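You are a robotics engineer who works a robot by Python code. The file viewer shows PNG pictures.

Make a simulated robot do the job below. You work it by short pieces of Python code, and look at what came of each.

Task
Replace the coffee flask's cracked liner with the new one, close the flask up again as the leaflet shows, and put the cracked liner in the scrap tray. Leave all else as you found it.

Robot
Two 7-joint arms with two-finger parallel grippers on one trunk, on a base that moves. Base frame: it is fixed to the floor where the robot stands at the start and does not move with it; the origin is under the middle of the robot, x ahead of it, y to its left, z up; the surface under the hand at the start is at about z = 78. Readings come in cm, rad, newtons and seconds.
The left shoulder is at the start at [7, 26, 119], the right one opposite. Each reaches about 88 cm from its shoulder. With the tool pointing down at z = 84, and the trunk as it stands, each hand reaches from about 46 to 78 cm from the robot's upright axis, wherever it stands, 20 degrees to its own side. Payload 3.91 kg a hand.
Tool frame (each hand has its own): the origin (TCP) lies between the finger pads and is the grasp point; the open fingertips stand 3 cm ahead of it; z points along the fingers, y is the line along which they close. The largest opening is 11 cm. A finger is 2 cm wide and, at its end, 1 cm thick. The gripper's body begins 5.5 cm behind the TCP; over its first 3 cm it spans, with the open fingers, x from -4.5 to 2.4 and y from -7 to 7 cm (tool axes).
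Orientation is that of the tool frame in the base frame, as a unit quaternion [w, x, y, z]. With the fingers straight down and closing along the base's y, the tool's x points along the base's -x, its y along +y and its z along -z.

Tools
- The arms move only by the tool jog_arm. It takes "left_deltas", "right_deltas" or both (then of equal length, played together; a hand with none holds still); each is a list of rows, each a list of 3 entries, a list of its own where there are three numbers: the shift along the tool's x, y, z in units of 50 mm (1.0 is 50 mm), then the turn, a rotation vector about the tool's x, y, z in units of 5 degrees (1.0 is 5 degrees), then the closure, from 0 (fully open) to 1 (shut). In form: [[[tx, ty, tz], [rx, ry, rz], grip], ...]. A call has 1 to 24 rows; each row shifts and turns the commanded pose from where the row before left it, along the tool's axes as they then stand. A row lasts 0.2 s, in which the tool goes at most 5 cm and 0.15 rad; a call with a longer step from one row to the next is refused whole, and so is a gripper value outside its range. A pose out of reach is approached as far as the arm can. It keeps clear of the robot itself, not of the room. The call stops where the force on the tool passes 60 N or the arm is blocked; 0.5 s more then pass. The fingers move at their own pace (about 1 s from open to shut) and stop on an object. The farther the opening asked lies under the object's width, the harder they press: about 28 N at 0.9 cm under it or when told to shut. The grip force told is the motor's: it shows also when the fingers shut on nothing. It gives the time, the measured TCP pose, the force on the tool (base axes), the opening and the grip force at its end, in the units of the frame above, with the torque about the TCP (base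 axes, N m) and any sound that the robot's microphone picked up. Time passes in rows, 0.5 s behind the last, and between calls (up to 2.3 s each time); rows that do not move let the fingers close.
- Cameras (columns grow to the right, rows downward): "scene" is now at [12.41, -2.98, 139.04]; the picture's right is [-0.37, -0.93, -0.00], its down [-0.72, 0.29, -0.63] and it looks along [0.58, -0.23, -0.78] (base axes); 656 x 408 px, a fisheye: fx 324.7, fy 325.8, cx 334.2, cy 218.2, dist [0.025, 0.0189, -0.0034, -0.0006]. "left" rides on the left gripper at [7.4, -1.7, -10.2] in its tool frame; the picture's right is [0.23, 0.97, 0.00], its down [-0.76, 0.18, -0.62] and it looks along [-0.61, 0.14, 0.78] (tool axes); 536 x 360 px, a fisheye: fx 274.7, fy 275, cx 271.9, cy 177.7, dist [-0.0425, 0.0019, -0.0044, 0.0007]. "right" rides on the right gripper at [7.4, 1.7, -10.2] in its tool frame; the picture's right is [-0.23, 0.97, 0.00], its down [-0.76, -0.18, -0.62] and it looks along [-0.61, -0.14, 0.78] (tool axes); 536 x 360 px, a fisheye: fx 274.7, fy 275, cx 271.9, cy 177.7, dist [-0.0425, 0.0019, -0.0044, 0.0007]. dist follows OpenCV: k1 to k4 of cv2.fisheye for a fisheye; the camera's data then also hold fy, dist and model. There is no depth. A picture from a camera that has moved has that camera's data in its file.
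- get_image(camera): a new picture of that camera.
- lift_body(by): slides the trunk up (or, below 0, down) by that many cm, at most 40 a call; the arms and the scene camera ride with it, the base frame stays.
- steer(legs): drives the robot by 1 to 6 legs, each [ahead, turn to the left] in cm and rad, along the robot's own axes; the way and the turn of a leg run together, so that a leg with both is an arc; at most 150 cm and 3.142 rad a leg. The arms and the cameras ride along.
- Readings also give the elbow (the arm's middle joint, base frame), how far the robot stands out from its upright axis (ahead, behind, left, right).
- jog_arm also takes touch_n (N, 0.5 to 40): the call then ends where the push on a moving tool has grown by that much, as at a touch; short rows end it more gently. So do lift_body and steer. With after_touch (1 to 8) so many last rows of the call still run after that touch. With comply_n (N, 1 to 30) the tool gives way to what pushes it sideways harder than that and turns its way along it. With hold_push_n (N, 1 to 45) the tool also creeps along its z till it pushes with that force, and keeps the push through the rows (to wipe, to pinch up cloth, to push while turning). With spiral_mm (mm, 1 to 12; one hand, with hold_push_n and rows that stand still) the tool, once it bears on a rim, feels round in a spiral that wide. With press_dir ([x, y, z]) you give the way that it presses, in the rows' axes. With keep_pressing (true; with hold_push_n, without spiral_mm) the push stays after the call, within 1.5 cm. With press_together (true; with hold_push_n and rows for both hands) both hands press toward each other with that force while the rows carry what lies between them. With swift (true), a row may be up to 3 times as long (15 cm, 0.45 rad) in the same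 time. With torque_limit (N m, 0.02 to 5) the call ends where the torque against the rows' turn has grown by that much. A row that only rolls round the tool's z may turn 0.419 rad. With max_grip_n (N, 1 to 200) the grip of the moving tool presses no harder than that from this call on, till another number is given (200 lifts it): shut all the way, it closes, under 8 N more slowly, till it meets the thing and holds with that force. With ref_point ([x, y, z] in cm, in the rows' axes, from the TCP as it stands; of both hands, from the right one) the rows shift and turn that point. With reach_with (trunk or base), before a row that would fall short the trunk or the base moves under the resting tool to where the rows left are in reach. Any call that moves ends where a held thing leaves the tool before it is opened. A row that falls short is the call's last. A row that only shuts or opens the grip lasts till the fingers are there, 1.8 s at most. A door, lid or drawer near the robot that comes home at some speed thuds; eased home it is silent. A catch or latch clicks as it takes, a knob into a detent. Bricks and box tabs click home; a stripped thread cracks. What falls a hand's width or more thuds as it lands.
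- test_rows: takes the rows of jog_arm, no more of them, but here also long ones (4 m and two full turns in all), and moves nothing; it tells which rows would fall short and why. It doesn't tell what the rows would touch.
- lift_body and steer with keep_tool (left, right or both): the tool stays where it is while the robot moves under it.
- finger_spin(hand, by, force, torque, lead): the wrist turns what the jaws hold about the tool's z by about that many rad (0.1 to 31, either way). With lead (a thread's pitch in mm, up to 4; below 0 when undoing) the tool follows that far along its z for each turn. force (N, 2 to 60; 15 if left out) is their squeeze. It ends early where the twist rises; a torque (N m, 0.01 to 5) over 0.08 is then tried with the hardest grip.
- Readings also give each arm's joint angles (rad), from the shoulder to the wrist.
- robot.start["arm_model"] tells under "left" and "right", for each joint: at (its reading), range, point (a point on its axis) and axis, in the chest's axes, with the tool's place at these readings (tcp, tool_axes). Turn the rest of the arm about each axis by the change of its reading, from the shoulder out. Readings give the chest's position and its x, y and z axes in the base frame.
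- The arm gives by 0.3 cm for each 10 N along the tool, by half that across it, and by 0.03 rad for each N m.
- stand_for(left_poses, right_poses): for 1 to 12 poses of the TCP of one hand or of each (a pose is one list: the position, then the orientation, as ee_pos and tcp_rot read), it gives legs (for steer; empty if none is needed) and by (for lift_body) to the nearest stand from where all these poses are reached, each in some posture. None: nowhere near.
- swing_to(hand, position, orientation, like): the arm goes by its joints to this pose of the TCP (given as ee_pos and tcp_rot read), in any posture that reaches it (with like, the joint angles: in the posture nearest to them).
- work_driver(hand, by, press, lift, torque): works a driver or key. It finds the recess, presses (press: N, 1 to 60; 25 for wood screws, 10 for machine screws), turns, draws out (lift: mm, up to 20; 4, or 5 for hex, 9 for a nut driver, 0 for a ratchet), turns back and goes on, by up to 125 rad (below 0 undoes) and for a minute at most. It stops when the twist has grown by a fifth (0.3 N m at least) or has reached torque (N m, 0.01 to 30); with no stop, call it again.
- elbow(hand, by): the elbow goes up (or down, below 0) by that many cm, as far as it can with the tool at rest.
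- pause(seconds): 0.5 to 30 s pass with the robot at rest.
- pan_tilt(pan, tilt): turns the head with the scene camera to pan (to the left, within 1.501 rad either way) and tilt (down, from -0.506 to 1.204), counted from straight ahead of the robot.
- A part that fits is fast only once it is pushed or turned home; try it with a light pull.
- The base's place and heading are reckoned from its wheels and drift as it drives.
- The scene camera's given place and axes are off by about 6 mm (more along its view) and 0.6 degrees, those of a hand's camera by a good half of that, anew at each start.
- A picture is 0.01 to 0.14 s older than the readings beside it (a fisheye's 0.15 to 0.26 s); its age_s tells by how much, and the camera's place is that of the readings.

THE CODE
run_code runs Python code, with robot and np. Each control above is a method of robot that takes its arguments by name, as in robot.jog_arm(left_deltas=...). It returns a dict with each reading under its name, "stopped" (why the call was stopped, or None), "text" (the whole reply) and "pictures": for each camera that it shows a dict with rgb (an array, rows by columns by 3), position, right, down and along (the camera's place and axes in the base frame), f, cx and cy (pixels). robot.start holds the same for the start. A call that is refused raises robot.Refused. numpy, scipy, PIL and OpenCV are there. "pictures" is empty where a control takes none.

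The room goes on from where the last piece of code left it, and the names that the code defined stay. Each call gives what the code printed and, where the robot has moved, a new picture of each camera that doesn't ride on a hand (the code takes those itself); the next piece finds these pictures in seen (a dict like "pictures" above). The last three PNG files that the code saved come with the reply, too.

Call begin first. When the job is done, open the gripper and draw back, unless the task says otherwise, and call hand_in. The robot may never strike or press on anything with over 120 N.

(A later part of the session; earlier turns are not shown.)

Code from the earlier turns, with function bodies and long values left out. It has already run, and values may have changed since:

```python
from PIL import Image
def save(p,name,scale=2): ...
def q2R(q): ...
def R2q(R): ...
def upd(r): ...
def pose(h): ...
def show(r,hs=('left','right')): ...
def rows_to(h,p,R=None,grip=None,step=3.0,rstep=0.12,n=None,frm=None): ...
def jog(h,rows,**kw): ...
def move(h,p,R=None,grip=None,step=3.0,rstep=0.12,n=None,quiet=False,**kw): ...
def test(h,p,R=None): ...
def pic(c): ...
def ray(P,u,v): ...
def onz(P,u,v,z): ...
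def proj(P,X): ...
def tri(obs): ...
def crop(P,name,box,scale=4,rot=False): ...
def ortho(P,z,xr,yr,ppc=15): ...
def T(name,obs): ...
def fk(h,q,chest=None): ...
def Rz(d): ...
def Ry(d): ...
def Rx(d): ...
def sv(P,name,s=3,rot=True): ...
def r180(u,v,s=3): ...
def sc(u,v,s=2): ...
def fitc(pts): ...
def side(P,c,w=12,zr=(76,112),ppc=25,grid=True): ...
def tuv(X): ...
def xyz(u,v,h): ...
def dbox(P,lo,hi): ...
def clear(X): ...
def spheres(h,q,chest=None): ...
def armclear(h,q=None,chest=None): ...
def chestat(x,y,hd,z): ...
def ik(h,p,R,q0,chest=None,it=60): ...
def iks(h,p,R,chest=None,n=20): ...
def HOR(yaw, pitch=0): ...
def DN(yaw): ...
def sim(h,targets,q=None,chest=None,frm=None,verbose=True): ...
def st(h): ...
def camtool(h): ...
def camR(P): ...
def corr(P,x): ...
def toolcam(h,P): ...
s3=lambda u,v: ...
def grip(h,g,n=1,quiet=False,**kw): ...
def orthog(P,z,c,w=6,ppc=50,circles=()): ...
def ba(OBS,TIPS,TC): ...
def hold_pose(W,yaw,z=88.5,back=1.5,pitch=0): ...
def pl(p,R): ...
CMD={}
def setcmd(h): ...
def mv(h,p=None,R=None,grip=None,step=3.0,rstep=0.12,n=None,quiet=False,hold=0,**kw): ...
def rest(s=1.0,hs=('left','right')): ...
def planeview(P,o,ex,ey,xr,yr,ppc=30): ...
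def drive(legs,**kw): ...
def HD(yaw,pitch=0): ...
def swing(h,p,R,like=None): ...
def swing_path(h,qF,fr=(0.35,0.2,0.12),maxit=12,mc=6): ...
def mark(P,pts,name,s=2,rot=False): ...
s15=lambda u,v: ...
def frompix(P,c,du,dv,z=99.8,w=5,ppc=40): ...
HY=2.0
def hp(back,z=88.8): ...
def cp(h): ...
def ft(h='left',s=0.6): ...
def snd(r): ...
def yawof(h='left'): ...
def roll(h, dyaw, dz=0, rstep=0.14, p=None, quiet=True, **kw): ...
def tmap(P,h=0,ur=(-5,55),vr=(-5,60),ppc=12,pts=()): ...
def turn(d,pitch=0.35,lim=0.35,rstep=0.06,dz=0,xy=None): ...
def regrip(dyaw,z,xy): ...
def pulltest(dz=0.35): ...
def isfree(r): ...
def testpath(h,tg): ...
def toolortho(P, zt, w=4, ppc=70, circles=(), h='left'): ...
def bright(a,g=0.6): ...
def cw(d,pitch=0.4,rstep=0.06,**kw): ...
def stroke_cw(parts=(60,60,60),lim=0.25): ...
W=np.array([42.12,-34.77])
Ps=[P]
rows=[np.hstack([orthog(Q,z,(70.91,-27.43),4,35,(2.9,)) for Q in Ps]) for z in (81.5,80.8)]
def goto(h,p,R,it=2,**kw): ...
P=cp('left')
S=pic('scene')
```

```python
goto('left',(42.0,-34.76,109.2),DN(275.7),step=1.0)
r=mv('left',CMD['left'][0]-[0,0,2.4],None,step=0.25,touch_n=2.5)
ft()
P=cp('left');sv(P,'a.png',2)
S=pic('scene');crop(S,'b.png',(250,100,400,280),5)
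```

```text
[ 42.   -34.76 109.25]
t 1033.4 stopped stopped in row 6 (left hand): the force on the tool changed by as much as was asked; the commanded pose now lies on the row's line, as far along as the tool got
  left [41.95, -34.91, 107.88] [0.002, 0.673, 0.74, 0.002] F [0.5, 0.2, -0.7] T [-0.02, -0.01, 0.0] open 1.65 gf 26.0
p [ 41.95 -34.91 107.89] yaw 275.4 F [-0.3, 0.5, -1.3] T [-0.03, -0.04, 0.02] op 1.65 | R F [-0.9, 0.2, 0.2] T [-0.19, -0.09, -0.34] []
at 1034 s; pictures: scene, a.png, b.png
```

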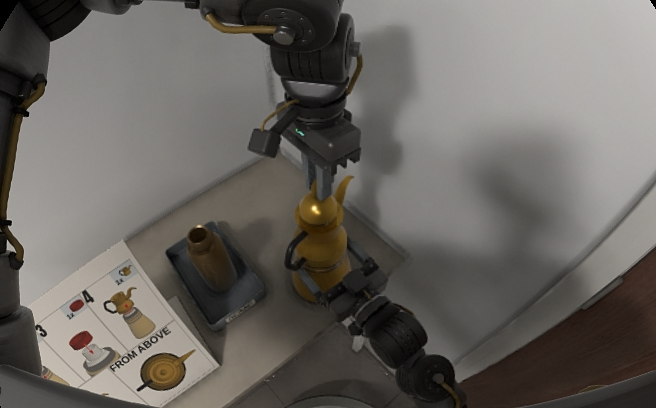

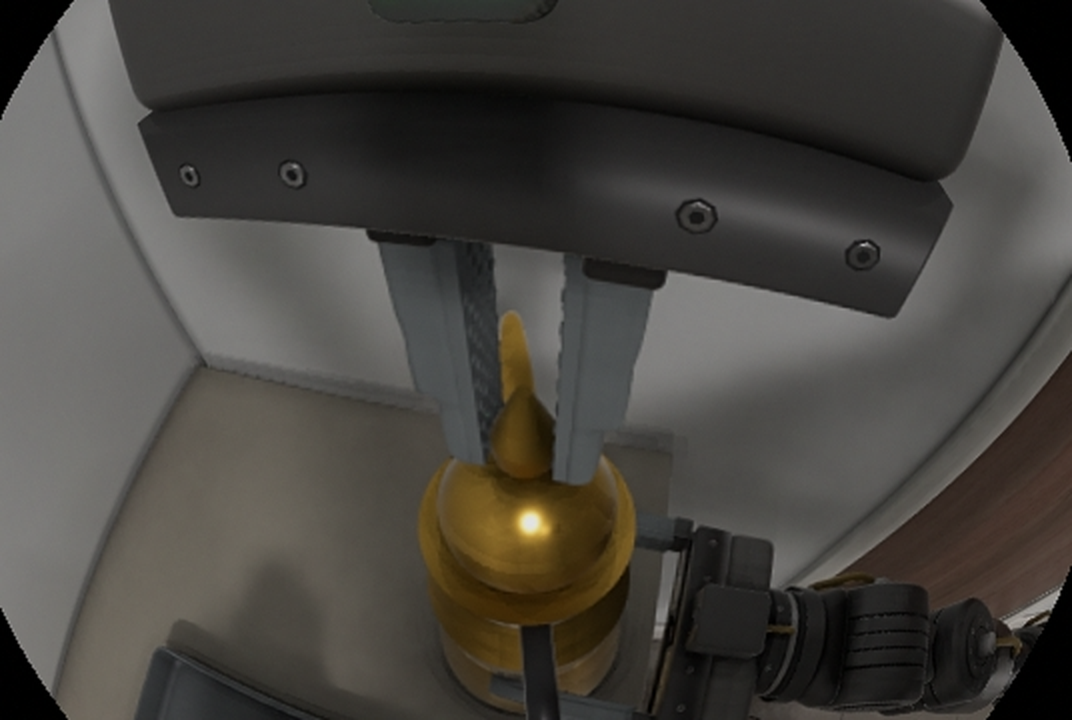

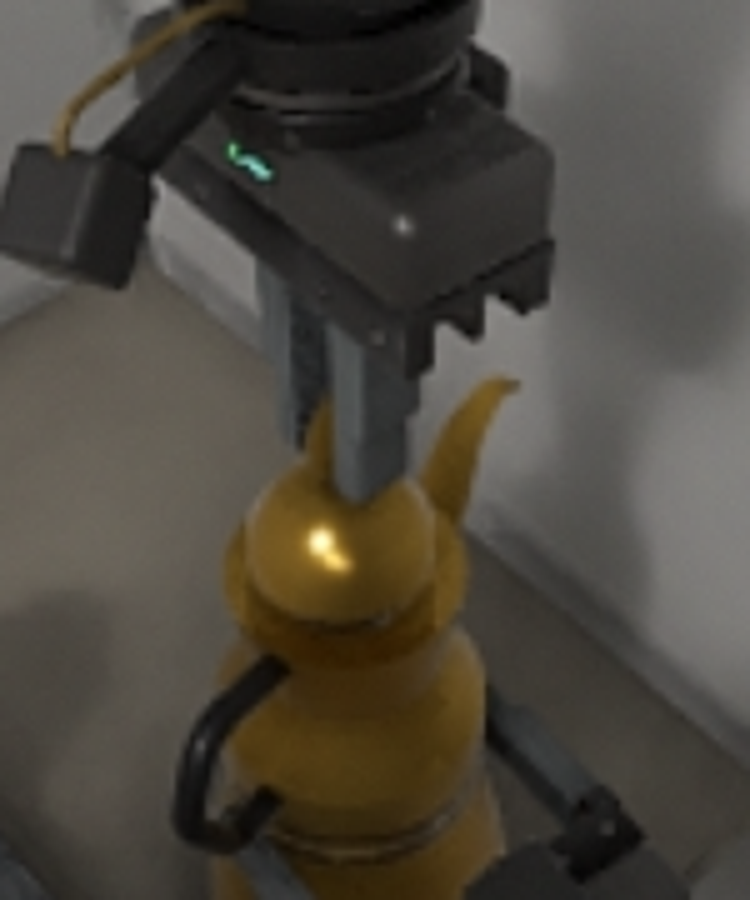

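```python
c=pose('left')[0][:2]
Image.fromarray(np.hstack([orthog(P,99.7,c,5,50,(2.4,3.85)),orthog(P,101.4,c,5,50,(2.9,))])).save('a.png')
mv('left',(42.0,-34.74,107.9),DN(275.7),quiet=True);ft()
for i in range(7):
    mv('left',CMD['left'][0]-[0,0,0.1],quiet=True);r=ft()
    if r['left_contact_force'][2]>2: break
```

```text
p [ 42.01 -34.65 108.09] yaw 276.0 F [1.1, -1.8, 1.2] T [-0.13, -0.06, -0.02] op 1.65 | R F [-0.8, 1.2, 0.4] T [-0.25, -0.04, -0.23] []
p [ 42.02 -34.65 108.05] yaw 276.0 F [0.5, -1.9, 2.9] T [-0.11, -0.01, 0.01] op 1.65 | R F [-0.1, 2.2, 0.8] T [0.2, 0.0, -0.04] []
at 1036 s; pictures: scene, a.png
```

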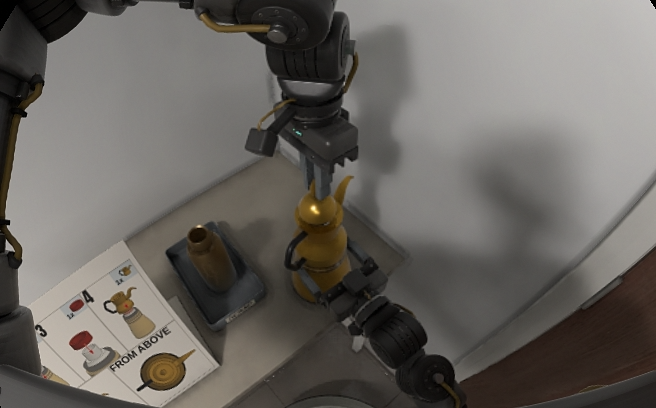

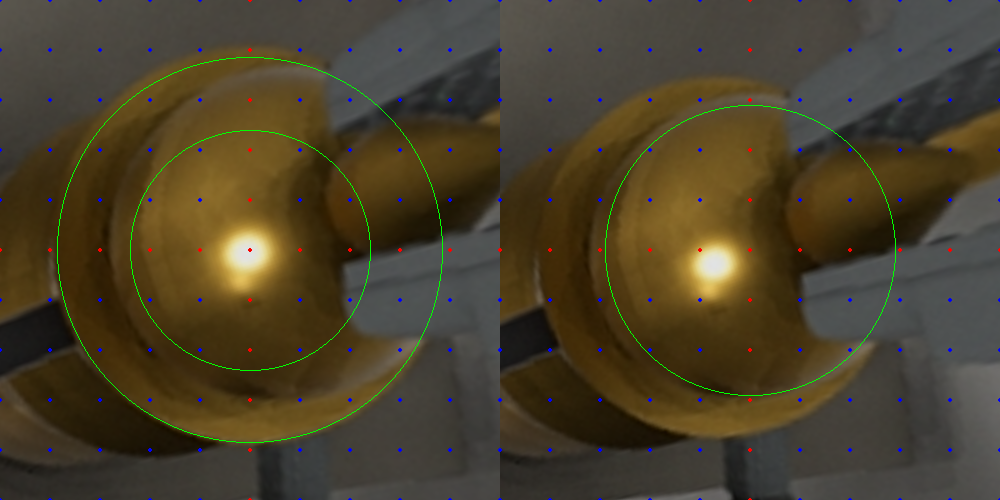

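```python
mv('left',CMD['left'][0]+[0,-0.22,0.15],quiet=True);ft()
for i in range(10):
    mv('left',CMD['left'][0]-[0,0,0.1],quiet=True);r=ft()
    if r['left_contact_force'][2]>2.5: break
print(CMD['left'][0])
```

```text
p [ 42.03 -34.69 108.01] yaw 276.0 F [-0.7, -0.5, 0.1] T [0.0, 0.02, -0.01] op 1.65 | R F [-1.5, 0.4, 0.6] T [0.19, 0.0, 0.07] []
p [ 42.03 -34.88 108.03] yaw 276.0 F [0.3, -0.2, -0.9] T [-0.01, 0.0, -0.05] op 1.65 | R F [-0.9, 0.4, 0.3] T [-0.17, 0.02, 0.06] []
p [ 42.16 -34.9  107.88] yaw 276.0 F [1.1, -0.8, -0.6] T [-0.05, -0.04, 0.01] op 1.65 | R F [-1.5, 1.2, 0.3] T [-0.25, -0.09, -0.38] []
p [ 42.11 -34.87 107.82] yaw 276.0 F [1.0, -0.7, -0.9] T [0.04, -0.03, -0.01] op 1.65 | R F [-2.3, 0.0, 0.2] T [0.22, 0.05, 0.19] []
p [ 42.07 -34.86 107.67] yaw 276.1 F [0.7, -1.6, -1.1] T [-0.03, -0.17, 0.06] op 1.65 | R F [-1.6, 1.5, 1.6] T [-0.06, -0.09, 0.1] []
p [ 42.07 -34.85 107.67] yaw 276.1 F [1.6, -3.4, 0.0] T [-0.03, -0.14, 0.03] op 1.65 | R F [-1.6, 2.4, 2.7] T [-0.05, -0.03, 0.03] []
p [ 42.06 -34.88 107.66] yaw 276.1 F [0.9, -4.1, 4.5] T [-0.02, -0.11, 0.04] op 1.65 | R F [-0.7, 2.2, 2.2] T [-0.02, -0.09, 0.07] []
[ 42.   -34.96 107.35]
at 1043 s; pictures: scene
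```

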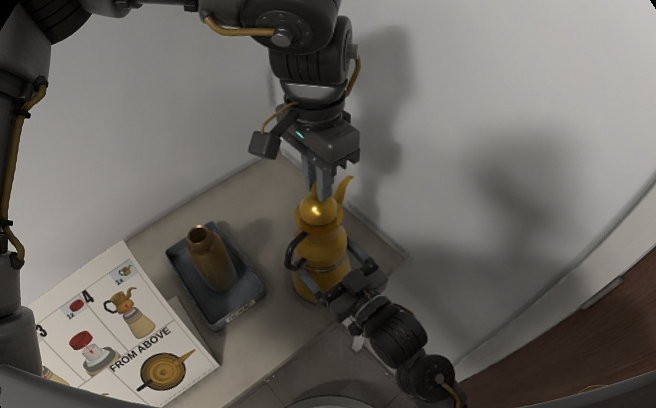

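```python
mv('left',CMD['left'][0]+[0.03,-0.1,0.03],quiet=True);ft()
mv('left',CMD['left'][0]+[0.0,-0.06,0.0],quiet=True);ft()
P=cp('left');sv(P,'a.png',2)
S=pic('scene');crop(S,'b.png',(280,150,370,260),8)
Q=pic('right');sv(Q,'c.png',2,rot=False)
```

```text
p [ 42.16 -34.95 107.62] yaw 276.1 F [-0.7, -3.9, 2.7] T [-0.04, -0.1, -0.02] op 1.65 | R F [-0.2, 0.7, 1.0] T [0.06, -0.02, 0.07] []
p [ 42.15 -34.98 107.62] yaw 276.0 F [0.5, 0.7, 3.6] T [0.01, -0.08, 0.0] op 1.65 | R F [-0.5, -0.4, 0.3] T [0.24, 0.04, 0.27] []
at 1045 s; pictures: scene, a.png, b.png, c.png
```

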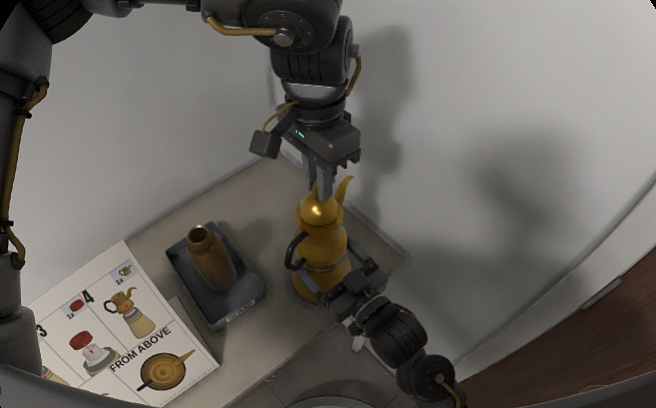

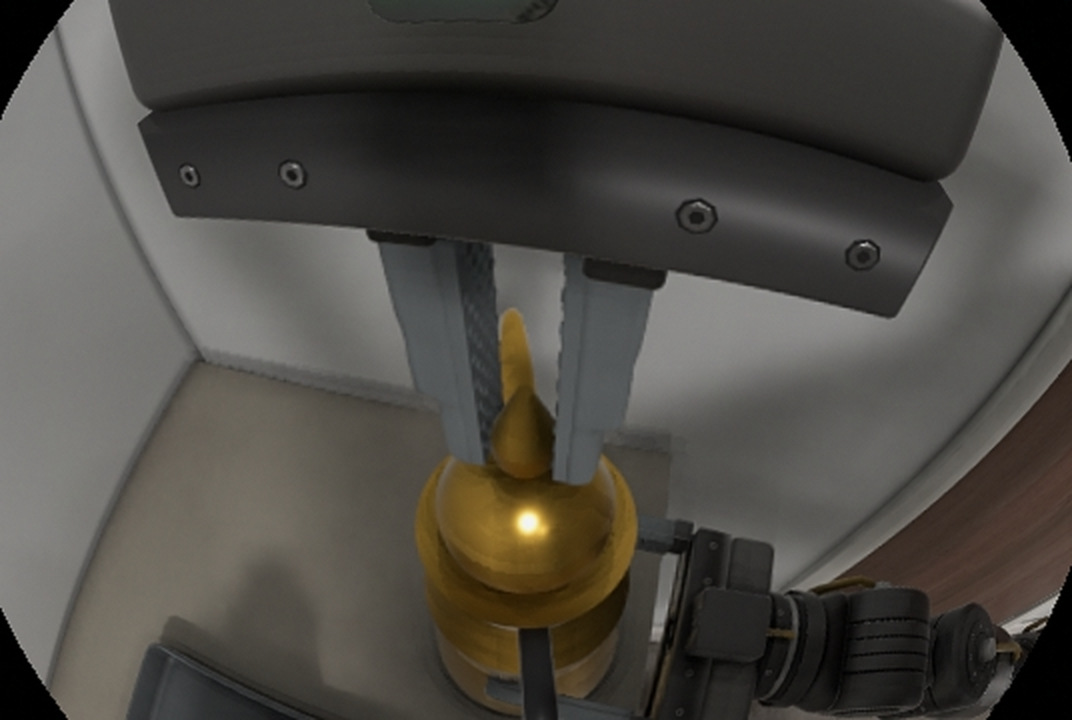

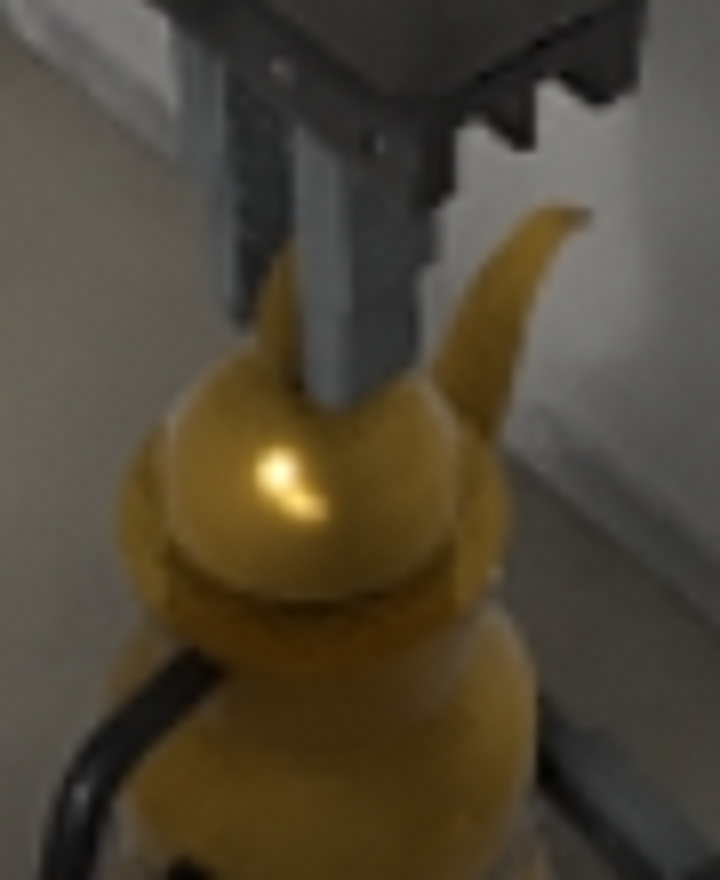

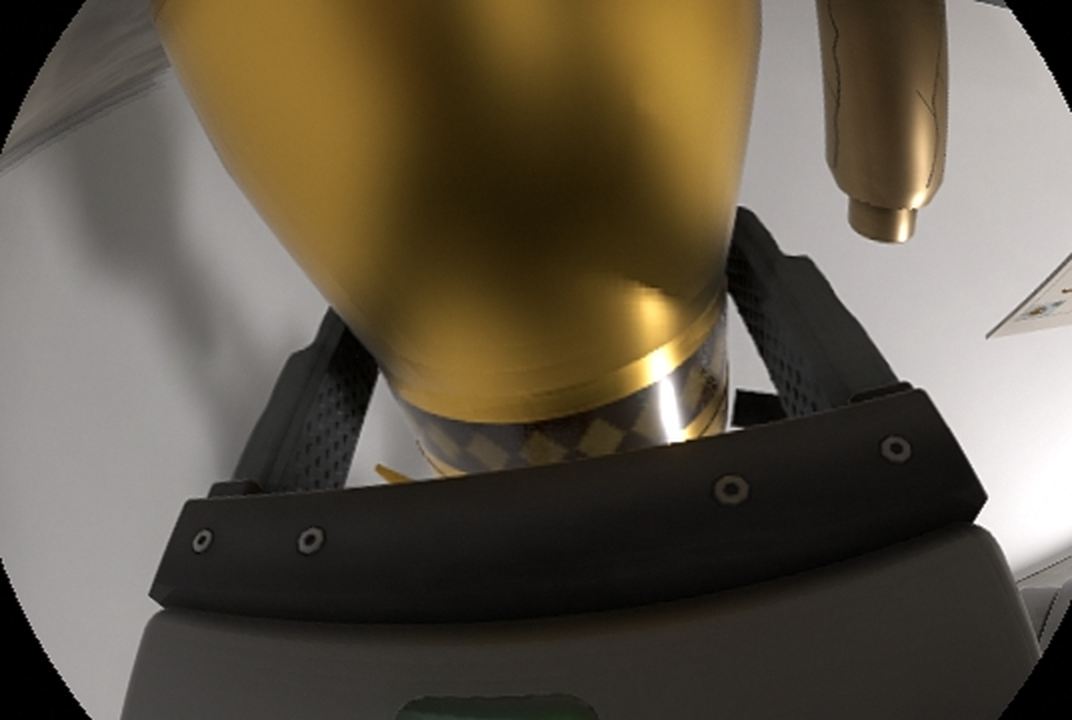

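```python
LID={'ang':0.0}
ECC=np.array([0.2,0.0,0.0])  # plug axis in tool axes
def lidcw(d,pitch=0.4,rstep=0.07,adj=True,fz=None,**kw):
    p0,R0=CMD['left'];y0=yawof()
    R1=Rz(-d)*R0
    ax=p0+R0.apply(ECC);p1=ax-R1.apply(ECC)+[0,0,-pitch*d/360]
    if adj and 'F' in LID:
        F=np.array(LID['F']);p1[:2]+=np.clip(F[:2]*0.012,-0.06,0.06)
        if fz is not None: p1[2]+=np.clip((F[2]-fz)*0.02,-0.08,0.1)
    r=roll('left',-d,p=p1,rstep=rstep,**kw)
    dd=(yawof()-y0+d+180)%360-180-d
    LID['ang']-=dd;print('turned %.0f'%LID['ang'],end=' ');r2=ft();LID['F']=r2['left_contact_force']
    return r2,r
for i in range(4):
    r2,r=lidcw(20,fz=3.5,torque_limit=0.2)
    if r['stopped'] or abs(r2['left_torque'][2])>0.13:break
```

```text
turned 20 p [ 41.94 -34.98 107.69] yaw 255.9 F [0.3, -0.3, 2.8] T [-0.01, 0.02, 0.04] op 1.65 | R F [-1.6, 0.6, 1.1] T [-0.17, -0.03, -0.53] []
turned 40 p [ 41.89 -34.97 107.67] yaw 235.7 F [-1.4, 1.5, 2.9] T [0.02, 0.04, 0.06] op 1.65 | R F [-0.9, -0.7, 0.8] T [0.08, 0.05, -0.04] []
turned 60 p [ 41.81 -34.88 107.63] yaw 215.6 F [-0.5, -1.7, 4.0] T [0.0, 0.06, 0.05] op 1.65 | R F [-1.3, 0.2, 2.1] T [0.18, 0.01, 0.04] []
turned 80 p [ 41.78 -34.86 107.56] yaw 195.8 F [-0.3, 0.1, 3.2] T [0.12, 0.02, 0.04] op 1.65 | R F [-1.1, 0.6, 0.6] T [-0.15, -0.04, -0.42] []
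at 1053 s; pictures: scene
```

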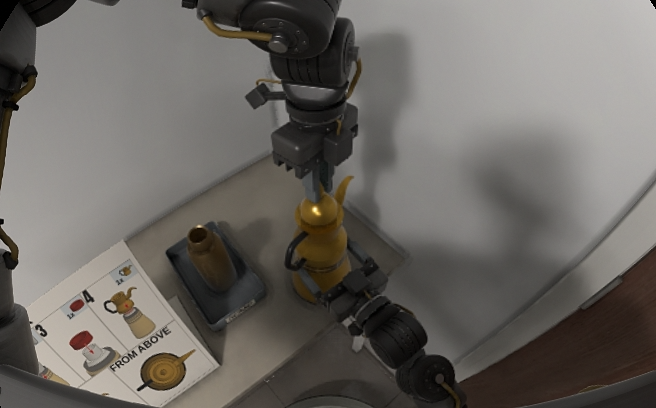

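```python
for i in range(7):
    r2,r=lidcw(28,fz=2.5,torque_limit=0.2)
    if r['stopped'] or abs(r2['left_torque'][2])>0.13:break
st('left')
P=cp('left');sv(P,'a.png',2)
```

```text
turned 108 p [ 41.74 -34.8  107.58] yaw 167.8 F [-0.9, 0.8, 4.3] T [-0.01, -0.03, 0.03] op 1.65 | R F [-0.5, -0.4, 1.0] T [-0.02, -0.04, -0.14] []
turned 136 p [ 41.78 -34.75 107.5 ] yaw 139.9 F [-0.7, 1.2, 3.7] T [0.0, 0.04, 0.04] op 1.65 | R F [-0.4, -1.2, 0.0] T [0.07, -0.05, 0.08] []
turned 164 p [ 42.09 -34.62 107.43] yaw 112.2 F [0.0, 2.3, 0.1] T [0.13, -0.08, -0.03] op 1.65 | R F [-0.3, -0.5, 1.0] T [0.08, 0.04, -0.03] []
turned 192 p [ 42.14 -34.59 107.39] yaw 83.7 F [1.6, 1.6, 2.6] T [0.02, 0.03, 0.06] op 1.65 | R F [-1.3, -1.1, 0.9] T [-0.03, 0.0, -0.22] []
turned 220 p [ 42.12 -34.59 107.45] yaw 55.7 F [0.3, 1.3, -0.6] T [0.03, 0.01, 0.03] op 1.65 | R F [-2.1, 0.1, 1.9] T [0.3, 0.1, 0.26] []
turned 248 p [ 42.14 -34.69 107.25] yaw 27.9 F [0.9, 0.2, 2.9] T [0.03, -0.03, -0.05] op 1.65 | R F [-2.9, -0.9, 3.0] T [0.22, 0.05, 0.45] []
turned 276 p [ 42.28 -34.84 107.16] yaw 359.7 F [0.1, -1.0, 0.7] T [0.05, -0.02, -0.01] op 1.65 | R F [-2.5, 0.0, 1.5] T [0.24, -0.03, 0.33] []
  q [2.429, -0.059, -2.26, 1.868, -0.627, 0.635, -2.178] elbow [42.95, -11.97, 145.75] {'rwall': 9.4, 'bwall': 27.7, 'table': 26.3, 'leaf': 21.0} []
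at 1069 s; pictures: scene, a.png
```

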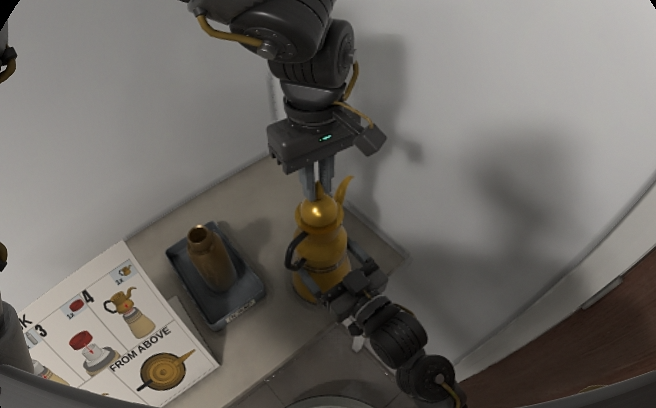

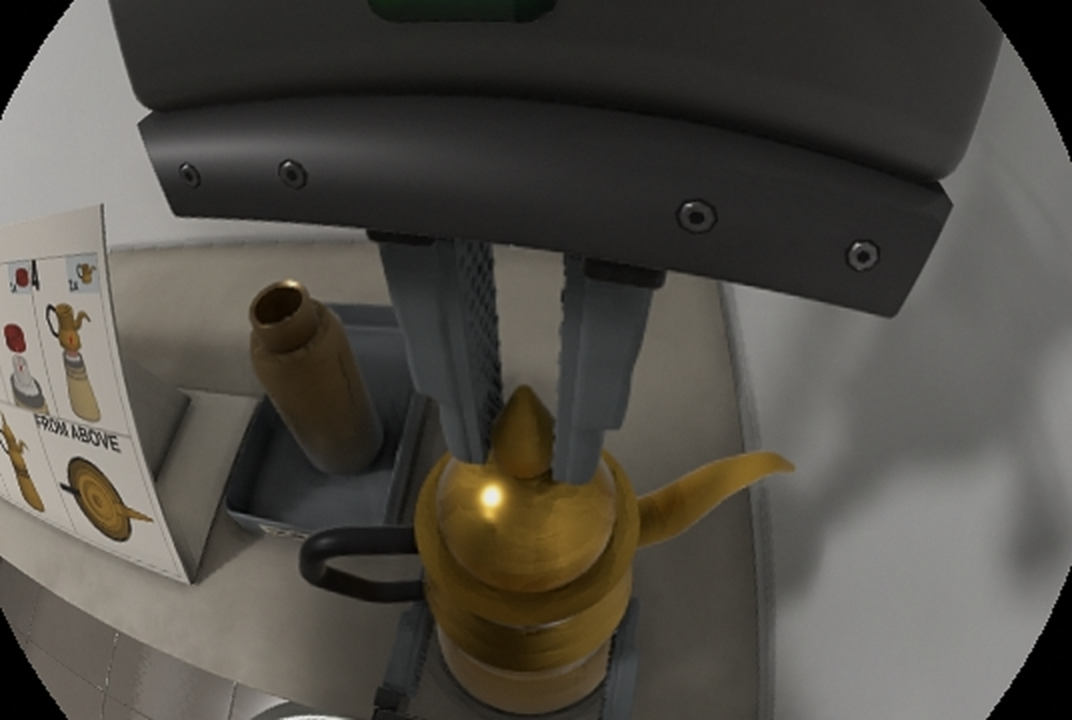

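```python
p0=CMD['left'][0].copy()
for i in range(4):
    mv('left',CMD['left'][0]+[0,0,0.1],quiet=True);r=ft()
    if r['left_contact_force'][2]<-4: break
mv('left',p0,quiet=True);ft()
```

```text
p [ 42.28 -34.84 107.17] yaw 359.7 F [0.7, -1.0, -3.7] T [-0.05, -0.02, 0.04] op 1.65 | R F [-3.0, 0.7, 1.1] T [-0.1, -0.04, -0.31] []
p [ 42.29 -34.85 107.17] yaw 359.7 F [0.1, 0.6, -6.1] T [0.0, 0.02, 0.06] op 1.65 | R F [-2.5, 0.2, 2.5] T [0.05, -0.01, 0.0] []
p [ 42.28 -34.85 107.16] yaw 359.7 F [0.8, 0.0, -0.3] T [0.01, 0.0, 0.04] op 1.65 | R F [-2.5, 1.3, 2.2] T [-0.15, 0.0, -0.44] []
at 1073 s; pictures: scene
```

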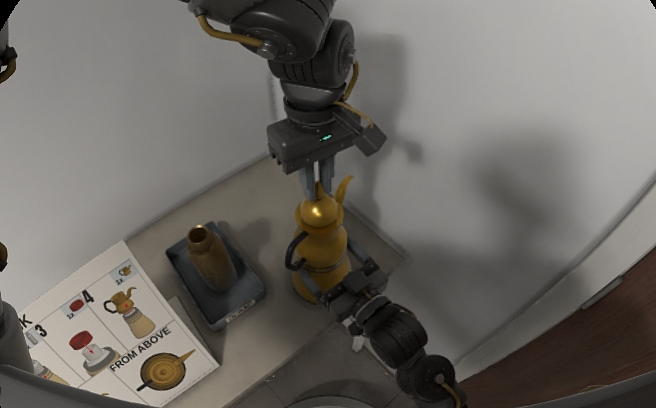

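```python
W=np.array([42.04,-34.8])
def lidregrip(yaw,z,g=0.65):
    grip('left',g,quiet=True)
    y=yawof();y=y-360 if y>310 else y
    roll('left',yaw-y,p=np.r_[W,z],rstep=0.25)
    goto('left',np.r_[W,z],DN(yaw))
    grip('left',1.0,max_grip_n=200,quiet=True);grip('left',1.0,n=2,quiet=True)
    r=ft();LID['F']=r['left_contact_force']
lidregrip(285,107.1)
ECC=np.zeros(3)
for i in range(10):
    r2,r=lidcw(29,pitch=0.45,fz=1.5,torque_limit=0.15)
    if r['stopped'] or abs(r2['left_torque'][2])>0.12:break
```

```text
[ 42.12 -34.75 107.16]
p [ 42.05 -34.9  107.18] yaw 285.2 F [-1.2, -0.5, -0.1] T [-0.01, 0.03, -0.02] op 1.65 | R F [-1.4, -0.6, 2.1] T [0.01, -0.01, -0.03] []
turned 305 p [ 42.04 -34.9  107.14] yaw 256.4 F [-1.9, -0.4, 0.3] T [0.01, 0.03, -0.02] op 1.65 | R F [-1.5, 0.4, 1.0] T [0.1, -0.09, 0.04] []
turned 334 p [ 41.97 -34.74 106.94] yaw 227.3 F [-1.3, -1.1, 2.9] T [-0.03, -0.01, 0.04] op 1.65 | R F [-1.4, 1.2, 2.6] T [0.02, -0.04, -0.02] []
turned 363 p [ 41.97 -34.75 106.91] yaw 198.4 F [-0.5, -0.9, 2.5] T [-0.01, 0.02, 0.01] op 1.65 | R F [-1.9, 0.1, 0.9] T [-0.17, -0.06, -0.45] []
turned 392 p [ 42.02 -34.75 107.1 ] yaw 168.9 F [-1.5, -0.1, -0.2] T [0.13, -0.02, 0.0] op 1.65 | R F [-0.3, 0.4, 2.5] T [0.01, 0.01, 0.0] []
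turned 421 p [ 42.01 -34.73 106.92] yaw 139.9 F [0.3, -0.8, 2.8] T [0.0, 0.0, 0.06] op 1.65 | R F [-1.9, 0.0, 1.9] T [-0.25, -0.07, -0.57] []
turned 450 p [ 42.03 -34.73 106.89] yaw 111.0 F [0.3, 1.5, -0.9] T [0.03, 0.0, 0.0] op 1.65 | R F [-1.9, -0.2, 2.4] T [0.17, -0.03, 0.16] []
turned 479 p [ 41.9  -34.88 106.92] yaw 82.0 F [-1.8, 1.2, 3.0] T [-0.05, 0.07, 0.03] op 1.65 | R F [-0.8, -1.0, 0.4] T [0.05, -0.06, -0.04] []
turned 508 p [ 41.88 -34.87 106.89] yaw 52.8 F [1.8, 0.6, 0.0] T [0.05, -0.02, 0.06] op 1.65 | R F [-2.2, 0.6, 1.9] T [0.23, 0.07, 0.1] []
turned 537 p [ 41.88 -34.73 106.73] yaw 23.9 F [-0.6, -0.9, 2.2] T [0.04, 0.01, 0.05] op 1.65 | R F [-2.3, 1.0, 2.0] T [-0.2, -0.06, -0.52] []
turned 566 p [ 41.87 -34.77 106.7 ] yaw 355.3 F [-1.1, 1.2, 2.6] T [0.02, 0.05, 0.03] op 1.65 | R F [-2.2, -1.9, 1.4] T [0.06, 0.08, 0.19] []
at 1106 s; pictures: scene
```

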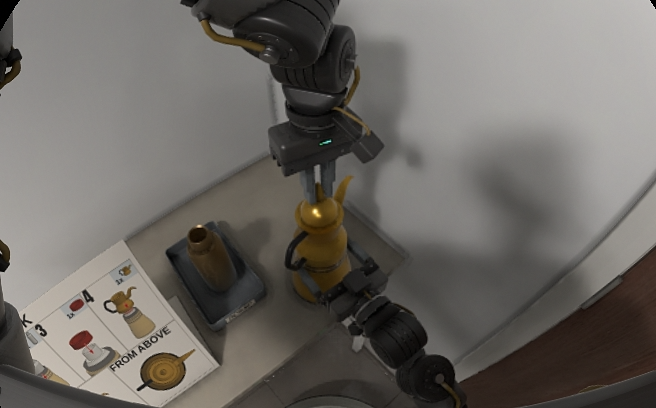

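```python
grip('left',0.38,quiet=True)
y=yawof();y=y-360 if y>310 else y
roll('left',250-y,p=np.r_[W,107],rstep=0.25)
goto('left',np.r_[W-[0.03,0],104.5],DN(250),step=1.0)
r=mv('left',CMD['left'][0]-[0,0,1.45],step=0.3,touch_n=3)
P=cp('left');sv(P,'a.png',2)
```

```text
[ 42.07 -34.72 104.47]
t 1114.3 stopped None
  left [42.02, -34.83, 103.07] [0.001, 0.819, 0.573, -0.002] F [0.3, 0.1, 0.1] T [0.0, 0.02, 0.01] open 6.78 gf 0.0
at 1114 s; pictures: scene, a.png
```

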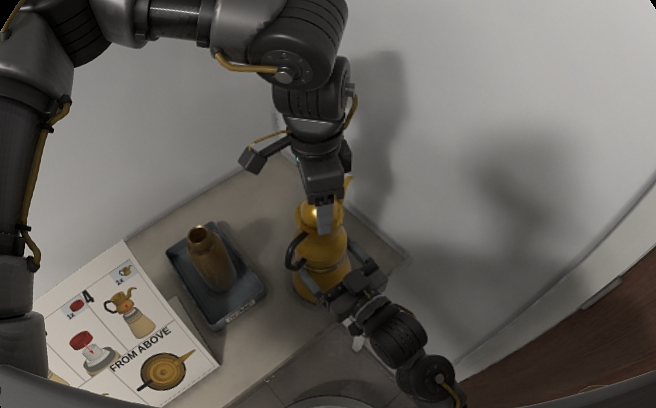

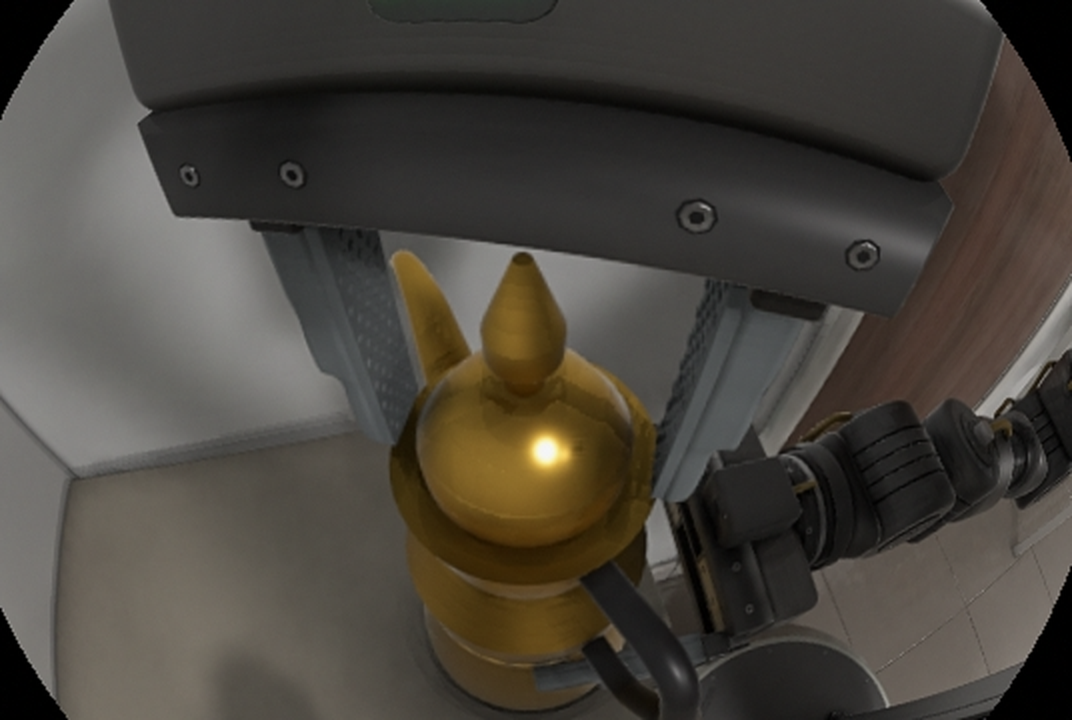

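```python
grip('left',1.0,max_grip_n=200,quiet=True);grip('left',1.0,n=2,quiet=True)
r=ft();LID['F']=r['left_contact_force']
for i in range(12):
    r2,r=lidcw(15,pitch=0.45,fz=1.0,rstep=0.05,torque_limit=0.2)
    if r['stopped'] or abs(r2['left_torque'][2])>0.2:break
```

```text
p [ 42.08 -34.81 103.  ] yaw 250.0 F [1.0, 0.2, 3.2] T [-0.02, 0.0, 0.04] op 5.67 | R F [-2.3, -1.0, 3.4] T [-0.02, 0.0, 0.03] []
turned 581 p [ 42.07 -34.81 102.98] yaw 234.9 F [1.9, -1.9, 2.5] T [-0.02, 0.01, 0.0] op 5.67 | R F [-2.0, 0.6, 2.2] T [-0.16, -0.07, -0.27] []
turned 596 p [ 42.09 -34.81 102.97] yaw 220.1 F [-2.4, -1.6, 3.2] T [-0.01, 0.08, 0.04] op 5.67 | R F [-1.3, 0.4, 2.4] T [-0.08, -0.08, -0.14] []
turned 611 p [ 42.09 -34.83 102.95] yaw 205.1 F [-1.7, 1.1, 0.3] T [0.03, 0.05, 0.0] op 5.67 | R F [-1.7, -0.3, 1.5] T [0.05, -0.01, 0.04] []
turned 626 p [ 42.03 -34.77 103.06] yaw 189.8 F [0.2, -0.4, 2.8] T [0.02, -0.03, 0.01] op 5.67 | R F [-2.7, 0.7, 2.2] T [-0.19, -0.07, -0.57] []
turned 641 p [ 42.03 -34.79 103.04] yaw 175.3 F [-1.5, 1.5, 3.7] T [-0.04, 0.07, 0.02] op 5.67 | R F [-1.5, -0.9, 1.0] T [0.06, 0.0, 0.04] []
turned 656 p [ 42.06 -34.79 103.03] yaw 160.1 F [-0.9, 1.4, 0.4] T [0.19, -0.08, 0.02] op 5.67 | R F [-1.6, -0.3, 2.0] T [0.09, -0.03, 0.0] []
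turned 671 p [ 42.06 -34.79 103.02] yaw 144.8 F [-0.9, 2.0, 0.5] T [0.07, 0.04, 0.03] op 5.67 | R F [-0.2, -0.6, 2.8] T [0.04, 0.0, 0.0] []
turned 686 p [ 41.98 -34.83 102.87] yaw 130.0 F [0.4, -1.2, -0.3] T [0.16, -0.2, -0.01] op 5.67 | R F [-2.0, -0.5, 1.5] T [-0.03, -0.08, 0.0] []
turned 701 p [ 41.97 -34.83 102.85] yaw 115.3 F [0.9, 0.1, 2.0] T [-0.07, -0.18, 0.07] op 5.67 | R F [-2.7, -1.5, 3.0] T [0.28, -0.09, 0.45] []
  !! stopped in row 5 (left hand): the torque grew by the amount asked; the commanded pose is now the measured one []
turned 711 p [ 41.96 -34.82 102.84] yaw 105.5 F [-0.5, 0.0, 0.1] T [-0.01, -0.04, -0.03] op 5.67 | R F [0.1, -0.9, 1.3] T [-0.07, -0.03, 0.0] []
at 1137 s; pictures: scene
```

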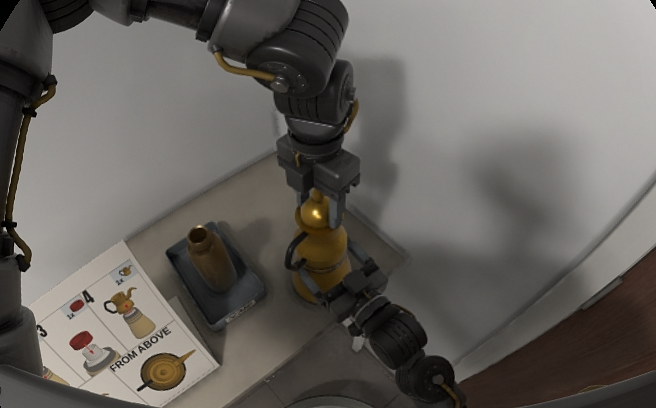

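```python
for i in range(14):
    r2,r=lidcw(3,pitch=0.4,rstep=0.03,adj=False)
    if r['stopped'] or abs(r2['left_torque'][2])>0.45:break
```

```text
turned 714 p [ 42.   -34.83 102.84] yaw 103.2 F [-2.1, 1.6, -0.7] T [0.01, 0.03, 0.23] op 5.67 | R F [1.4, 0.5, 0.2] T [0.0, 0.01, -0.18] []
turned 717 p [ 41.98 -34.81 102.83] yaw 100.3 F [-1.6, -0.1, 0.4] T [-0.02, 0.01, 0.36] op 5.67 | R F [1.4, 2.6, -0.9] T [-0.1, 0.03, -0.39] []
turned 720 p [ 41.98 -34.81 102.83] yaw 97.1 F [-0.5, 0.1, 0.8] T [-0.02, -0.03, 0.33] op 5.67 | R F [0.8, 1.2, 0.4] T [0.15, 0.08, 0.04] []
turned 723 p [ 41.98 -34.82 102.83] yaw 94.3 F [-0.1, -0.8, 0.4] T [0.01, 0.0, 0.37] op 5.67 | R F [0.3, 1.7, 0.3] T [-0.06, -0.02, -0.29] []
turned 726 p [ 41.98 -34.81 102.83] yaw 91.9 F [-1.6, -0.7, -0.5] T [-0.02, 0.02, 0.76] op 5.65 | R F [0.3, 3.1, -0.1] T [0.02, -0.03, -0.4] []
at 1144 s; pictures: scene
```

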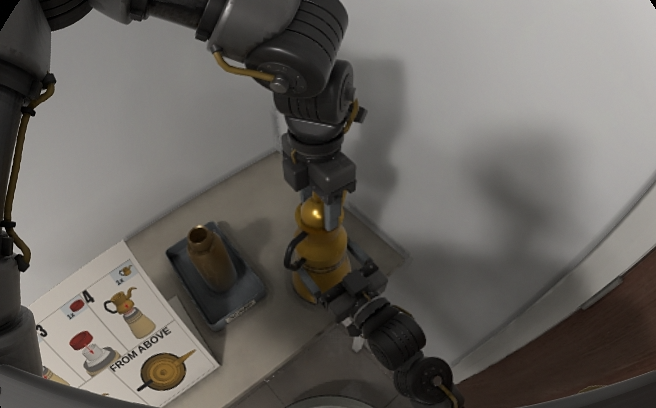

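```python
roll('left',2.0,rstep=0.02);ft()
grip('left',0.38,quiet=True);setcmd('left')
goto('left',np.r_[W,110],DN(yawof()),step=1.0)
P=cp('left');sv(P,'a.png',2)
S=pic('scene');crop(S,'b.png',(270,150,380,320),6)
DEST=xyz(32.3,11.5,0)[:2];print(DEST,xyz(33,10,0))
st('left')
for yw in (200,240,270):
    print('yaw',yw)
    tg=[(np.r_[W,107],DN(yw)),(np.r_[(W+DEST)/2,108],DN(yw)),(np.r_[DEST,108],DN(yw)),(np.r_[DEST,106.4],DN(yw)),(np.r_[DEST,111],DN(yw))]
    sim('left',tg)
```

```text
p [ 41.98 -34.82 102.83] yaw 92.4 F [-0.4, -0.9, 0.3] T [0.0, -0.02, -0.04] op 5.65 | R F [0.4, 1.8, 0.2] T [-0.02, 0.02, -0.21] []
[ 42.   -34.64 110.06]
[ 65.75 -37.54] [ 66.6  -38.96  78.  ]
  q [2.388, 0.009, -2.093, 1.84, -0.855, 0.66, -0.632] elbow [45.52, -10.82, 145.32] {'rwall': 6.8, 'bwall': 25.5, 'table': 29.1, 'leaf': 21.0} []
yaw 200
[ 42.04 -34.8  107.  ] True [ 2.2   0.04 -1.91  1.83 -1.11  0.53  1.19] {'rwall': 7.1, 'bwall': 21.5, 'table': 26.0, 'leaf': 19.6} elbow [ 49.58 -12.14 140.14]
[ 53.89 -36.17 108.  ] True [ 2.18  0.07 -2.12  1.48 -1.12  0.65  0.78] {'rwall': 6.7, 'bwall': 17.2, 'table': 26.3, 'leaf': 19.3} elbow [ 50.68 -11.6  139.27]
[ 65.75 -37.54 108.  ] True [ 2.09 -0.07 -2.46  0.93 -1.1   0.94  0.38] {'rwall': 4.1, 'bwall': 5.6, 'table': 27.0, 'leaf': 18.4} elbow [ 49.78 -16.3  135.24]
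[ 65.75 -37.54 106.4 ] True [ 2.06 -0.05 -2.44  0.95 -1.09  0.9   0.4 ] {'rwall': 4.1, 'bwall': 5.5, 'table': 25.4, 'leaf': 17.9} elbow [ 50.38 -16.16 134.48]
[ 65.75 -37.54 111.  ] True [ 2.13 -0.1  -2.52  0.88 -1.11  1.04  0.35] {'rwall': 4.1, 'bwall': 5.5, 'table': 27.7, 'leaf': 18.6} elbow [ 48.51 -16.79 136.4 ]
yaw 240
[ 42.04 -34.8  107.  ] True [ 2.15  0.06 -1.85  1.82 -1.19  0.5   1.86] {'rwall': 7.1, 'bwall': 20.6, 'table': 26.0, 'leaf': 19.3} elbow [ 50.51 -12.32 138.82]
[ 53.89 -36.17 108.  ] True [ 2.15  0.08 -2.05  1.46 -1.21  0.61  1.44] {'rwall': 7.6, 'bwall': 19.5, 'table': 26.3, 'leaf': 19.0} elbow [ 51.48 -11.6  138.22]
[ 65.75 -37.54 108.  ] True [ 2.06 -0.07 -2.41  0.88 -1.19  0.92  1.  ] {'rwall': 5.0, 'bwall': 9.0, 'table': 27.0, 'leaf': 18.1} elbow [ 49.96 -16.64 134.45]
[ 65.75 -37.54 106.4 ] True [ 2.04 -0.05 -2.38  0.9  -1.18  0.87  1.02] {'rwall': 5.0, 'bwall': 9.0, 'table': 25.4, 'leaf': 17.6} elbow [ 50.61 -16.41 133.72]
[ 65.75 -37.54 111.  ] True [ 2.1  -0.11 -2.48  0.82 -1.21  1.03  0.96] {'rwall': 5.0, 'bwall': 9.0, 'table': 27.7, 'leaf': 18.3} elbow [ 48.59 -17.27 135.62]
yaw 270
[ 42.04 -34.8  107.  ] True [ 2.11  0.06 -1.8   1.81 -1.25  0.48  2.37] {'rwall': 7.1, 'bwall': 20.0, 'table': 26.0, 'leaf': 19.0} elbow [ 51.12 -12.48 137.85]
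[ 53.89 -36.17 108.  ] True [ 2.12  0.09 -2.    1.45 -1.27  0.58  1.94] {'rwall': 8.1, 'bwall': 19.0, 'table': 26.3, 'leaf': 18.7} elbow [ 52.01 -11.63 137.43]
[ 65.75 -37.54 108.  ] True [ 2.04 -0.07 -2.37  0.84 -1.26  0.89  1.47] {'rwall': 5.5, 'bwall': 7.8, 'table': 27.0, 'leaf': 17.8} elbow [ 50.05 -16.92 133.87]
[ 65.75 -37.54 106.4 ] True [ 2.02 -0.05 -2.34  0.87 -1.25  0.84  1.49] {'rwall': 5.5, 'bwall': 7.8, 'table': 25.4, 'leaf': 17.3} elbow [ 50.73 -16.64 133.13]
[ 65.75 -37.54 111.  ] True [ 2.08 -0.12 -2.46  0.78 -1.28  1.01  1.42] {'rwall': 5.5, 'bwall': 7.8, 'table': 27.7, 'leaf': 18.0} elbow [ 48.59 -17.69 135.  ]
at 1149 s; pictures: scene, a.png, b.png
```

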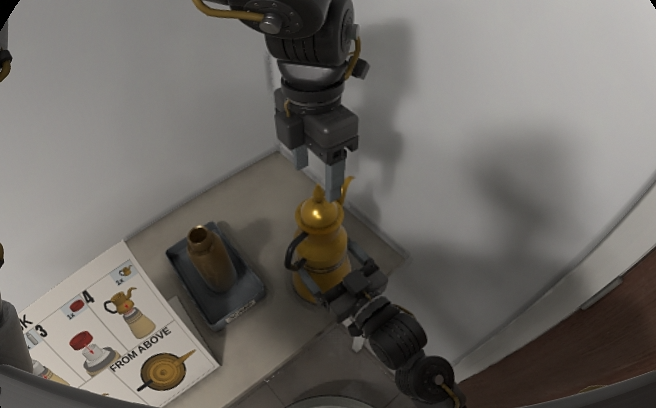

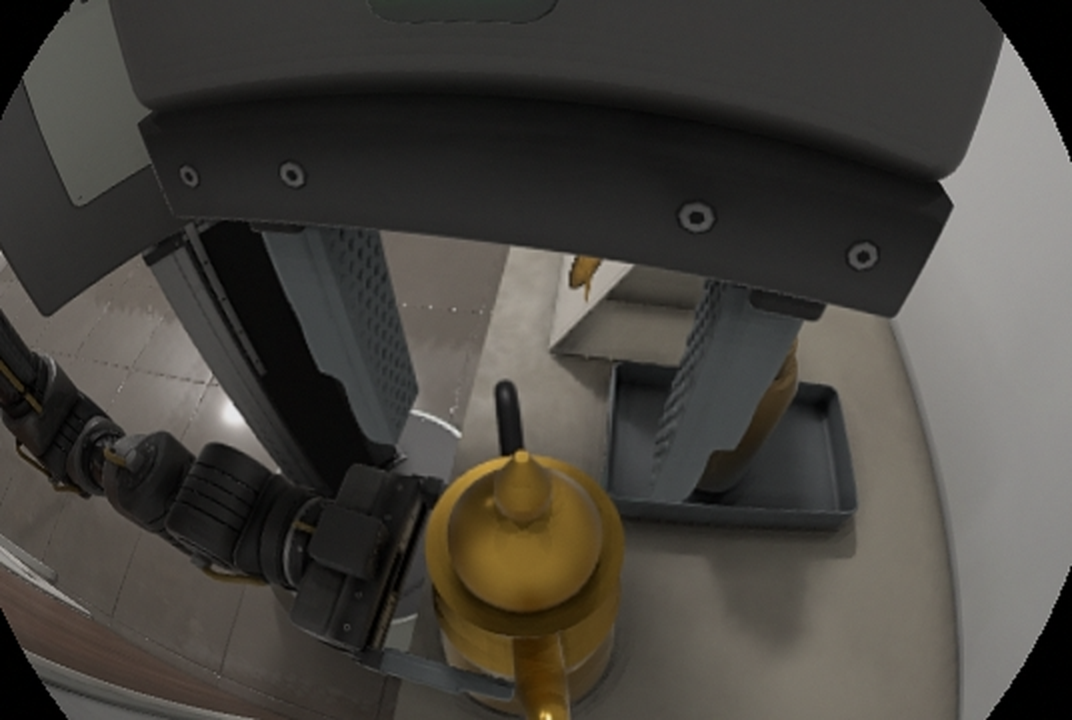

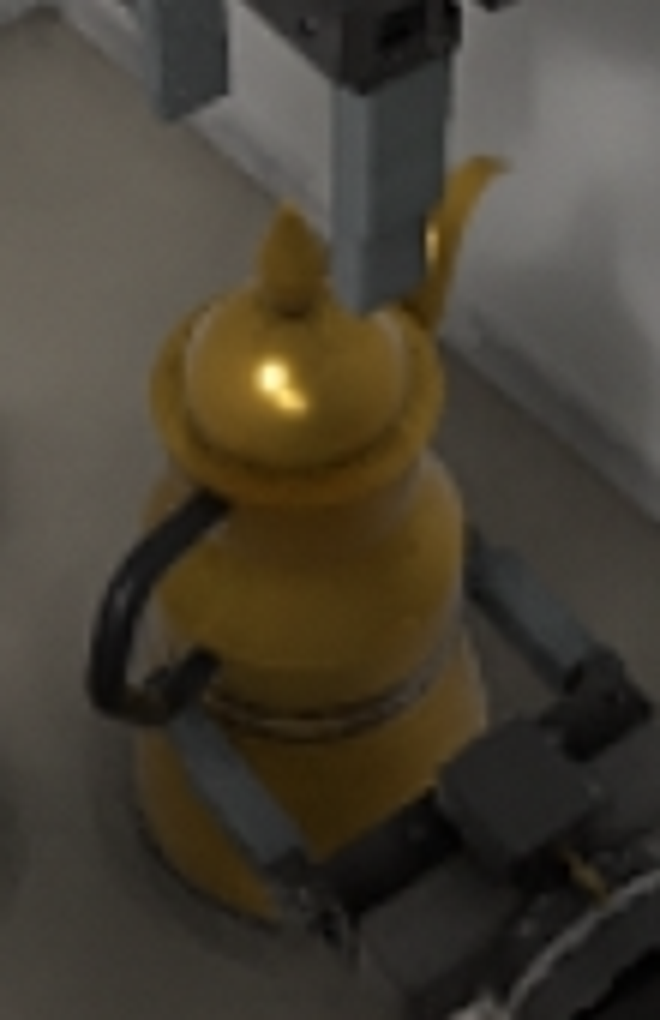

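```python
grip('right',0.0);setcmd('right')
p,R=CMD['right']
r=mv('right',p-3*HD(HY).apply([0,0,1]),HD(HY),step=0.7,touch_n=5)
r=mv('right',p-10*HD(HY).apply([0,0,1]),HD(HY),step=1.5,touch_n=5)
st('right')
y=yawof();roll('left',250-y,rstep=0.25)
tg=[(np.r_[W,107],DN(250)),(np.r_[(W+DEST)/2,108],DN(250)),(np.r_[DEST,108],DN(250)),(np.r_[DEST,106.4],DN(250)),(np.r_[DEST,111],DN(250))]
testpath('left',tg)
Q=pic('right');sv(Q,'a.png',2)
```

```text
t 1149.2 stopped None
  right [39.68, -34.9, 88.45] [0.709, -0.014, 0.705, 0.01] F [0.8, 0.0, -1.1] T [0.01, 0.01, 0.01] open 10.99 gf 0.1
t 1150.8 stopped None
  right [36.57, -35.27, 88.56] [0.706, -0.013, 0.708, 0.012] F [0.0, 0.5, -0.2] T [0.04, 0.01, -0.01] open 10.99 gf 0.0
t 1154.1 stopped None
  right [29.51, -35.28, 88.6] [0.706, -0.012, 0.708, 0.012] F [-0.2, -0.2, 0.1] T [0.0, 0.02, 0.0] open 10.99 gf 0.1
  q [-0.4, 0.284, -0.562, 2.309, -0.023, -0.257, 0.016] elbow [-20.16, -36.54, 84.08] {'rwall': 10.9, 'bwall': 47.9, 'table': 9.1, 'leaf': 22.7} []
every row is in reach
at 1157 s; pictures: scene, a.png
```

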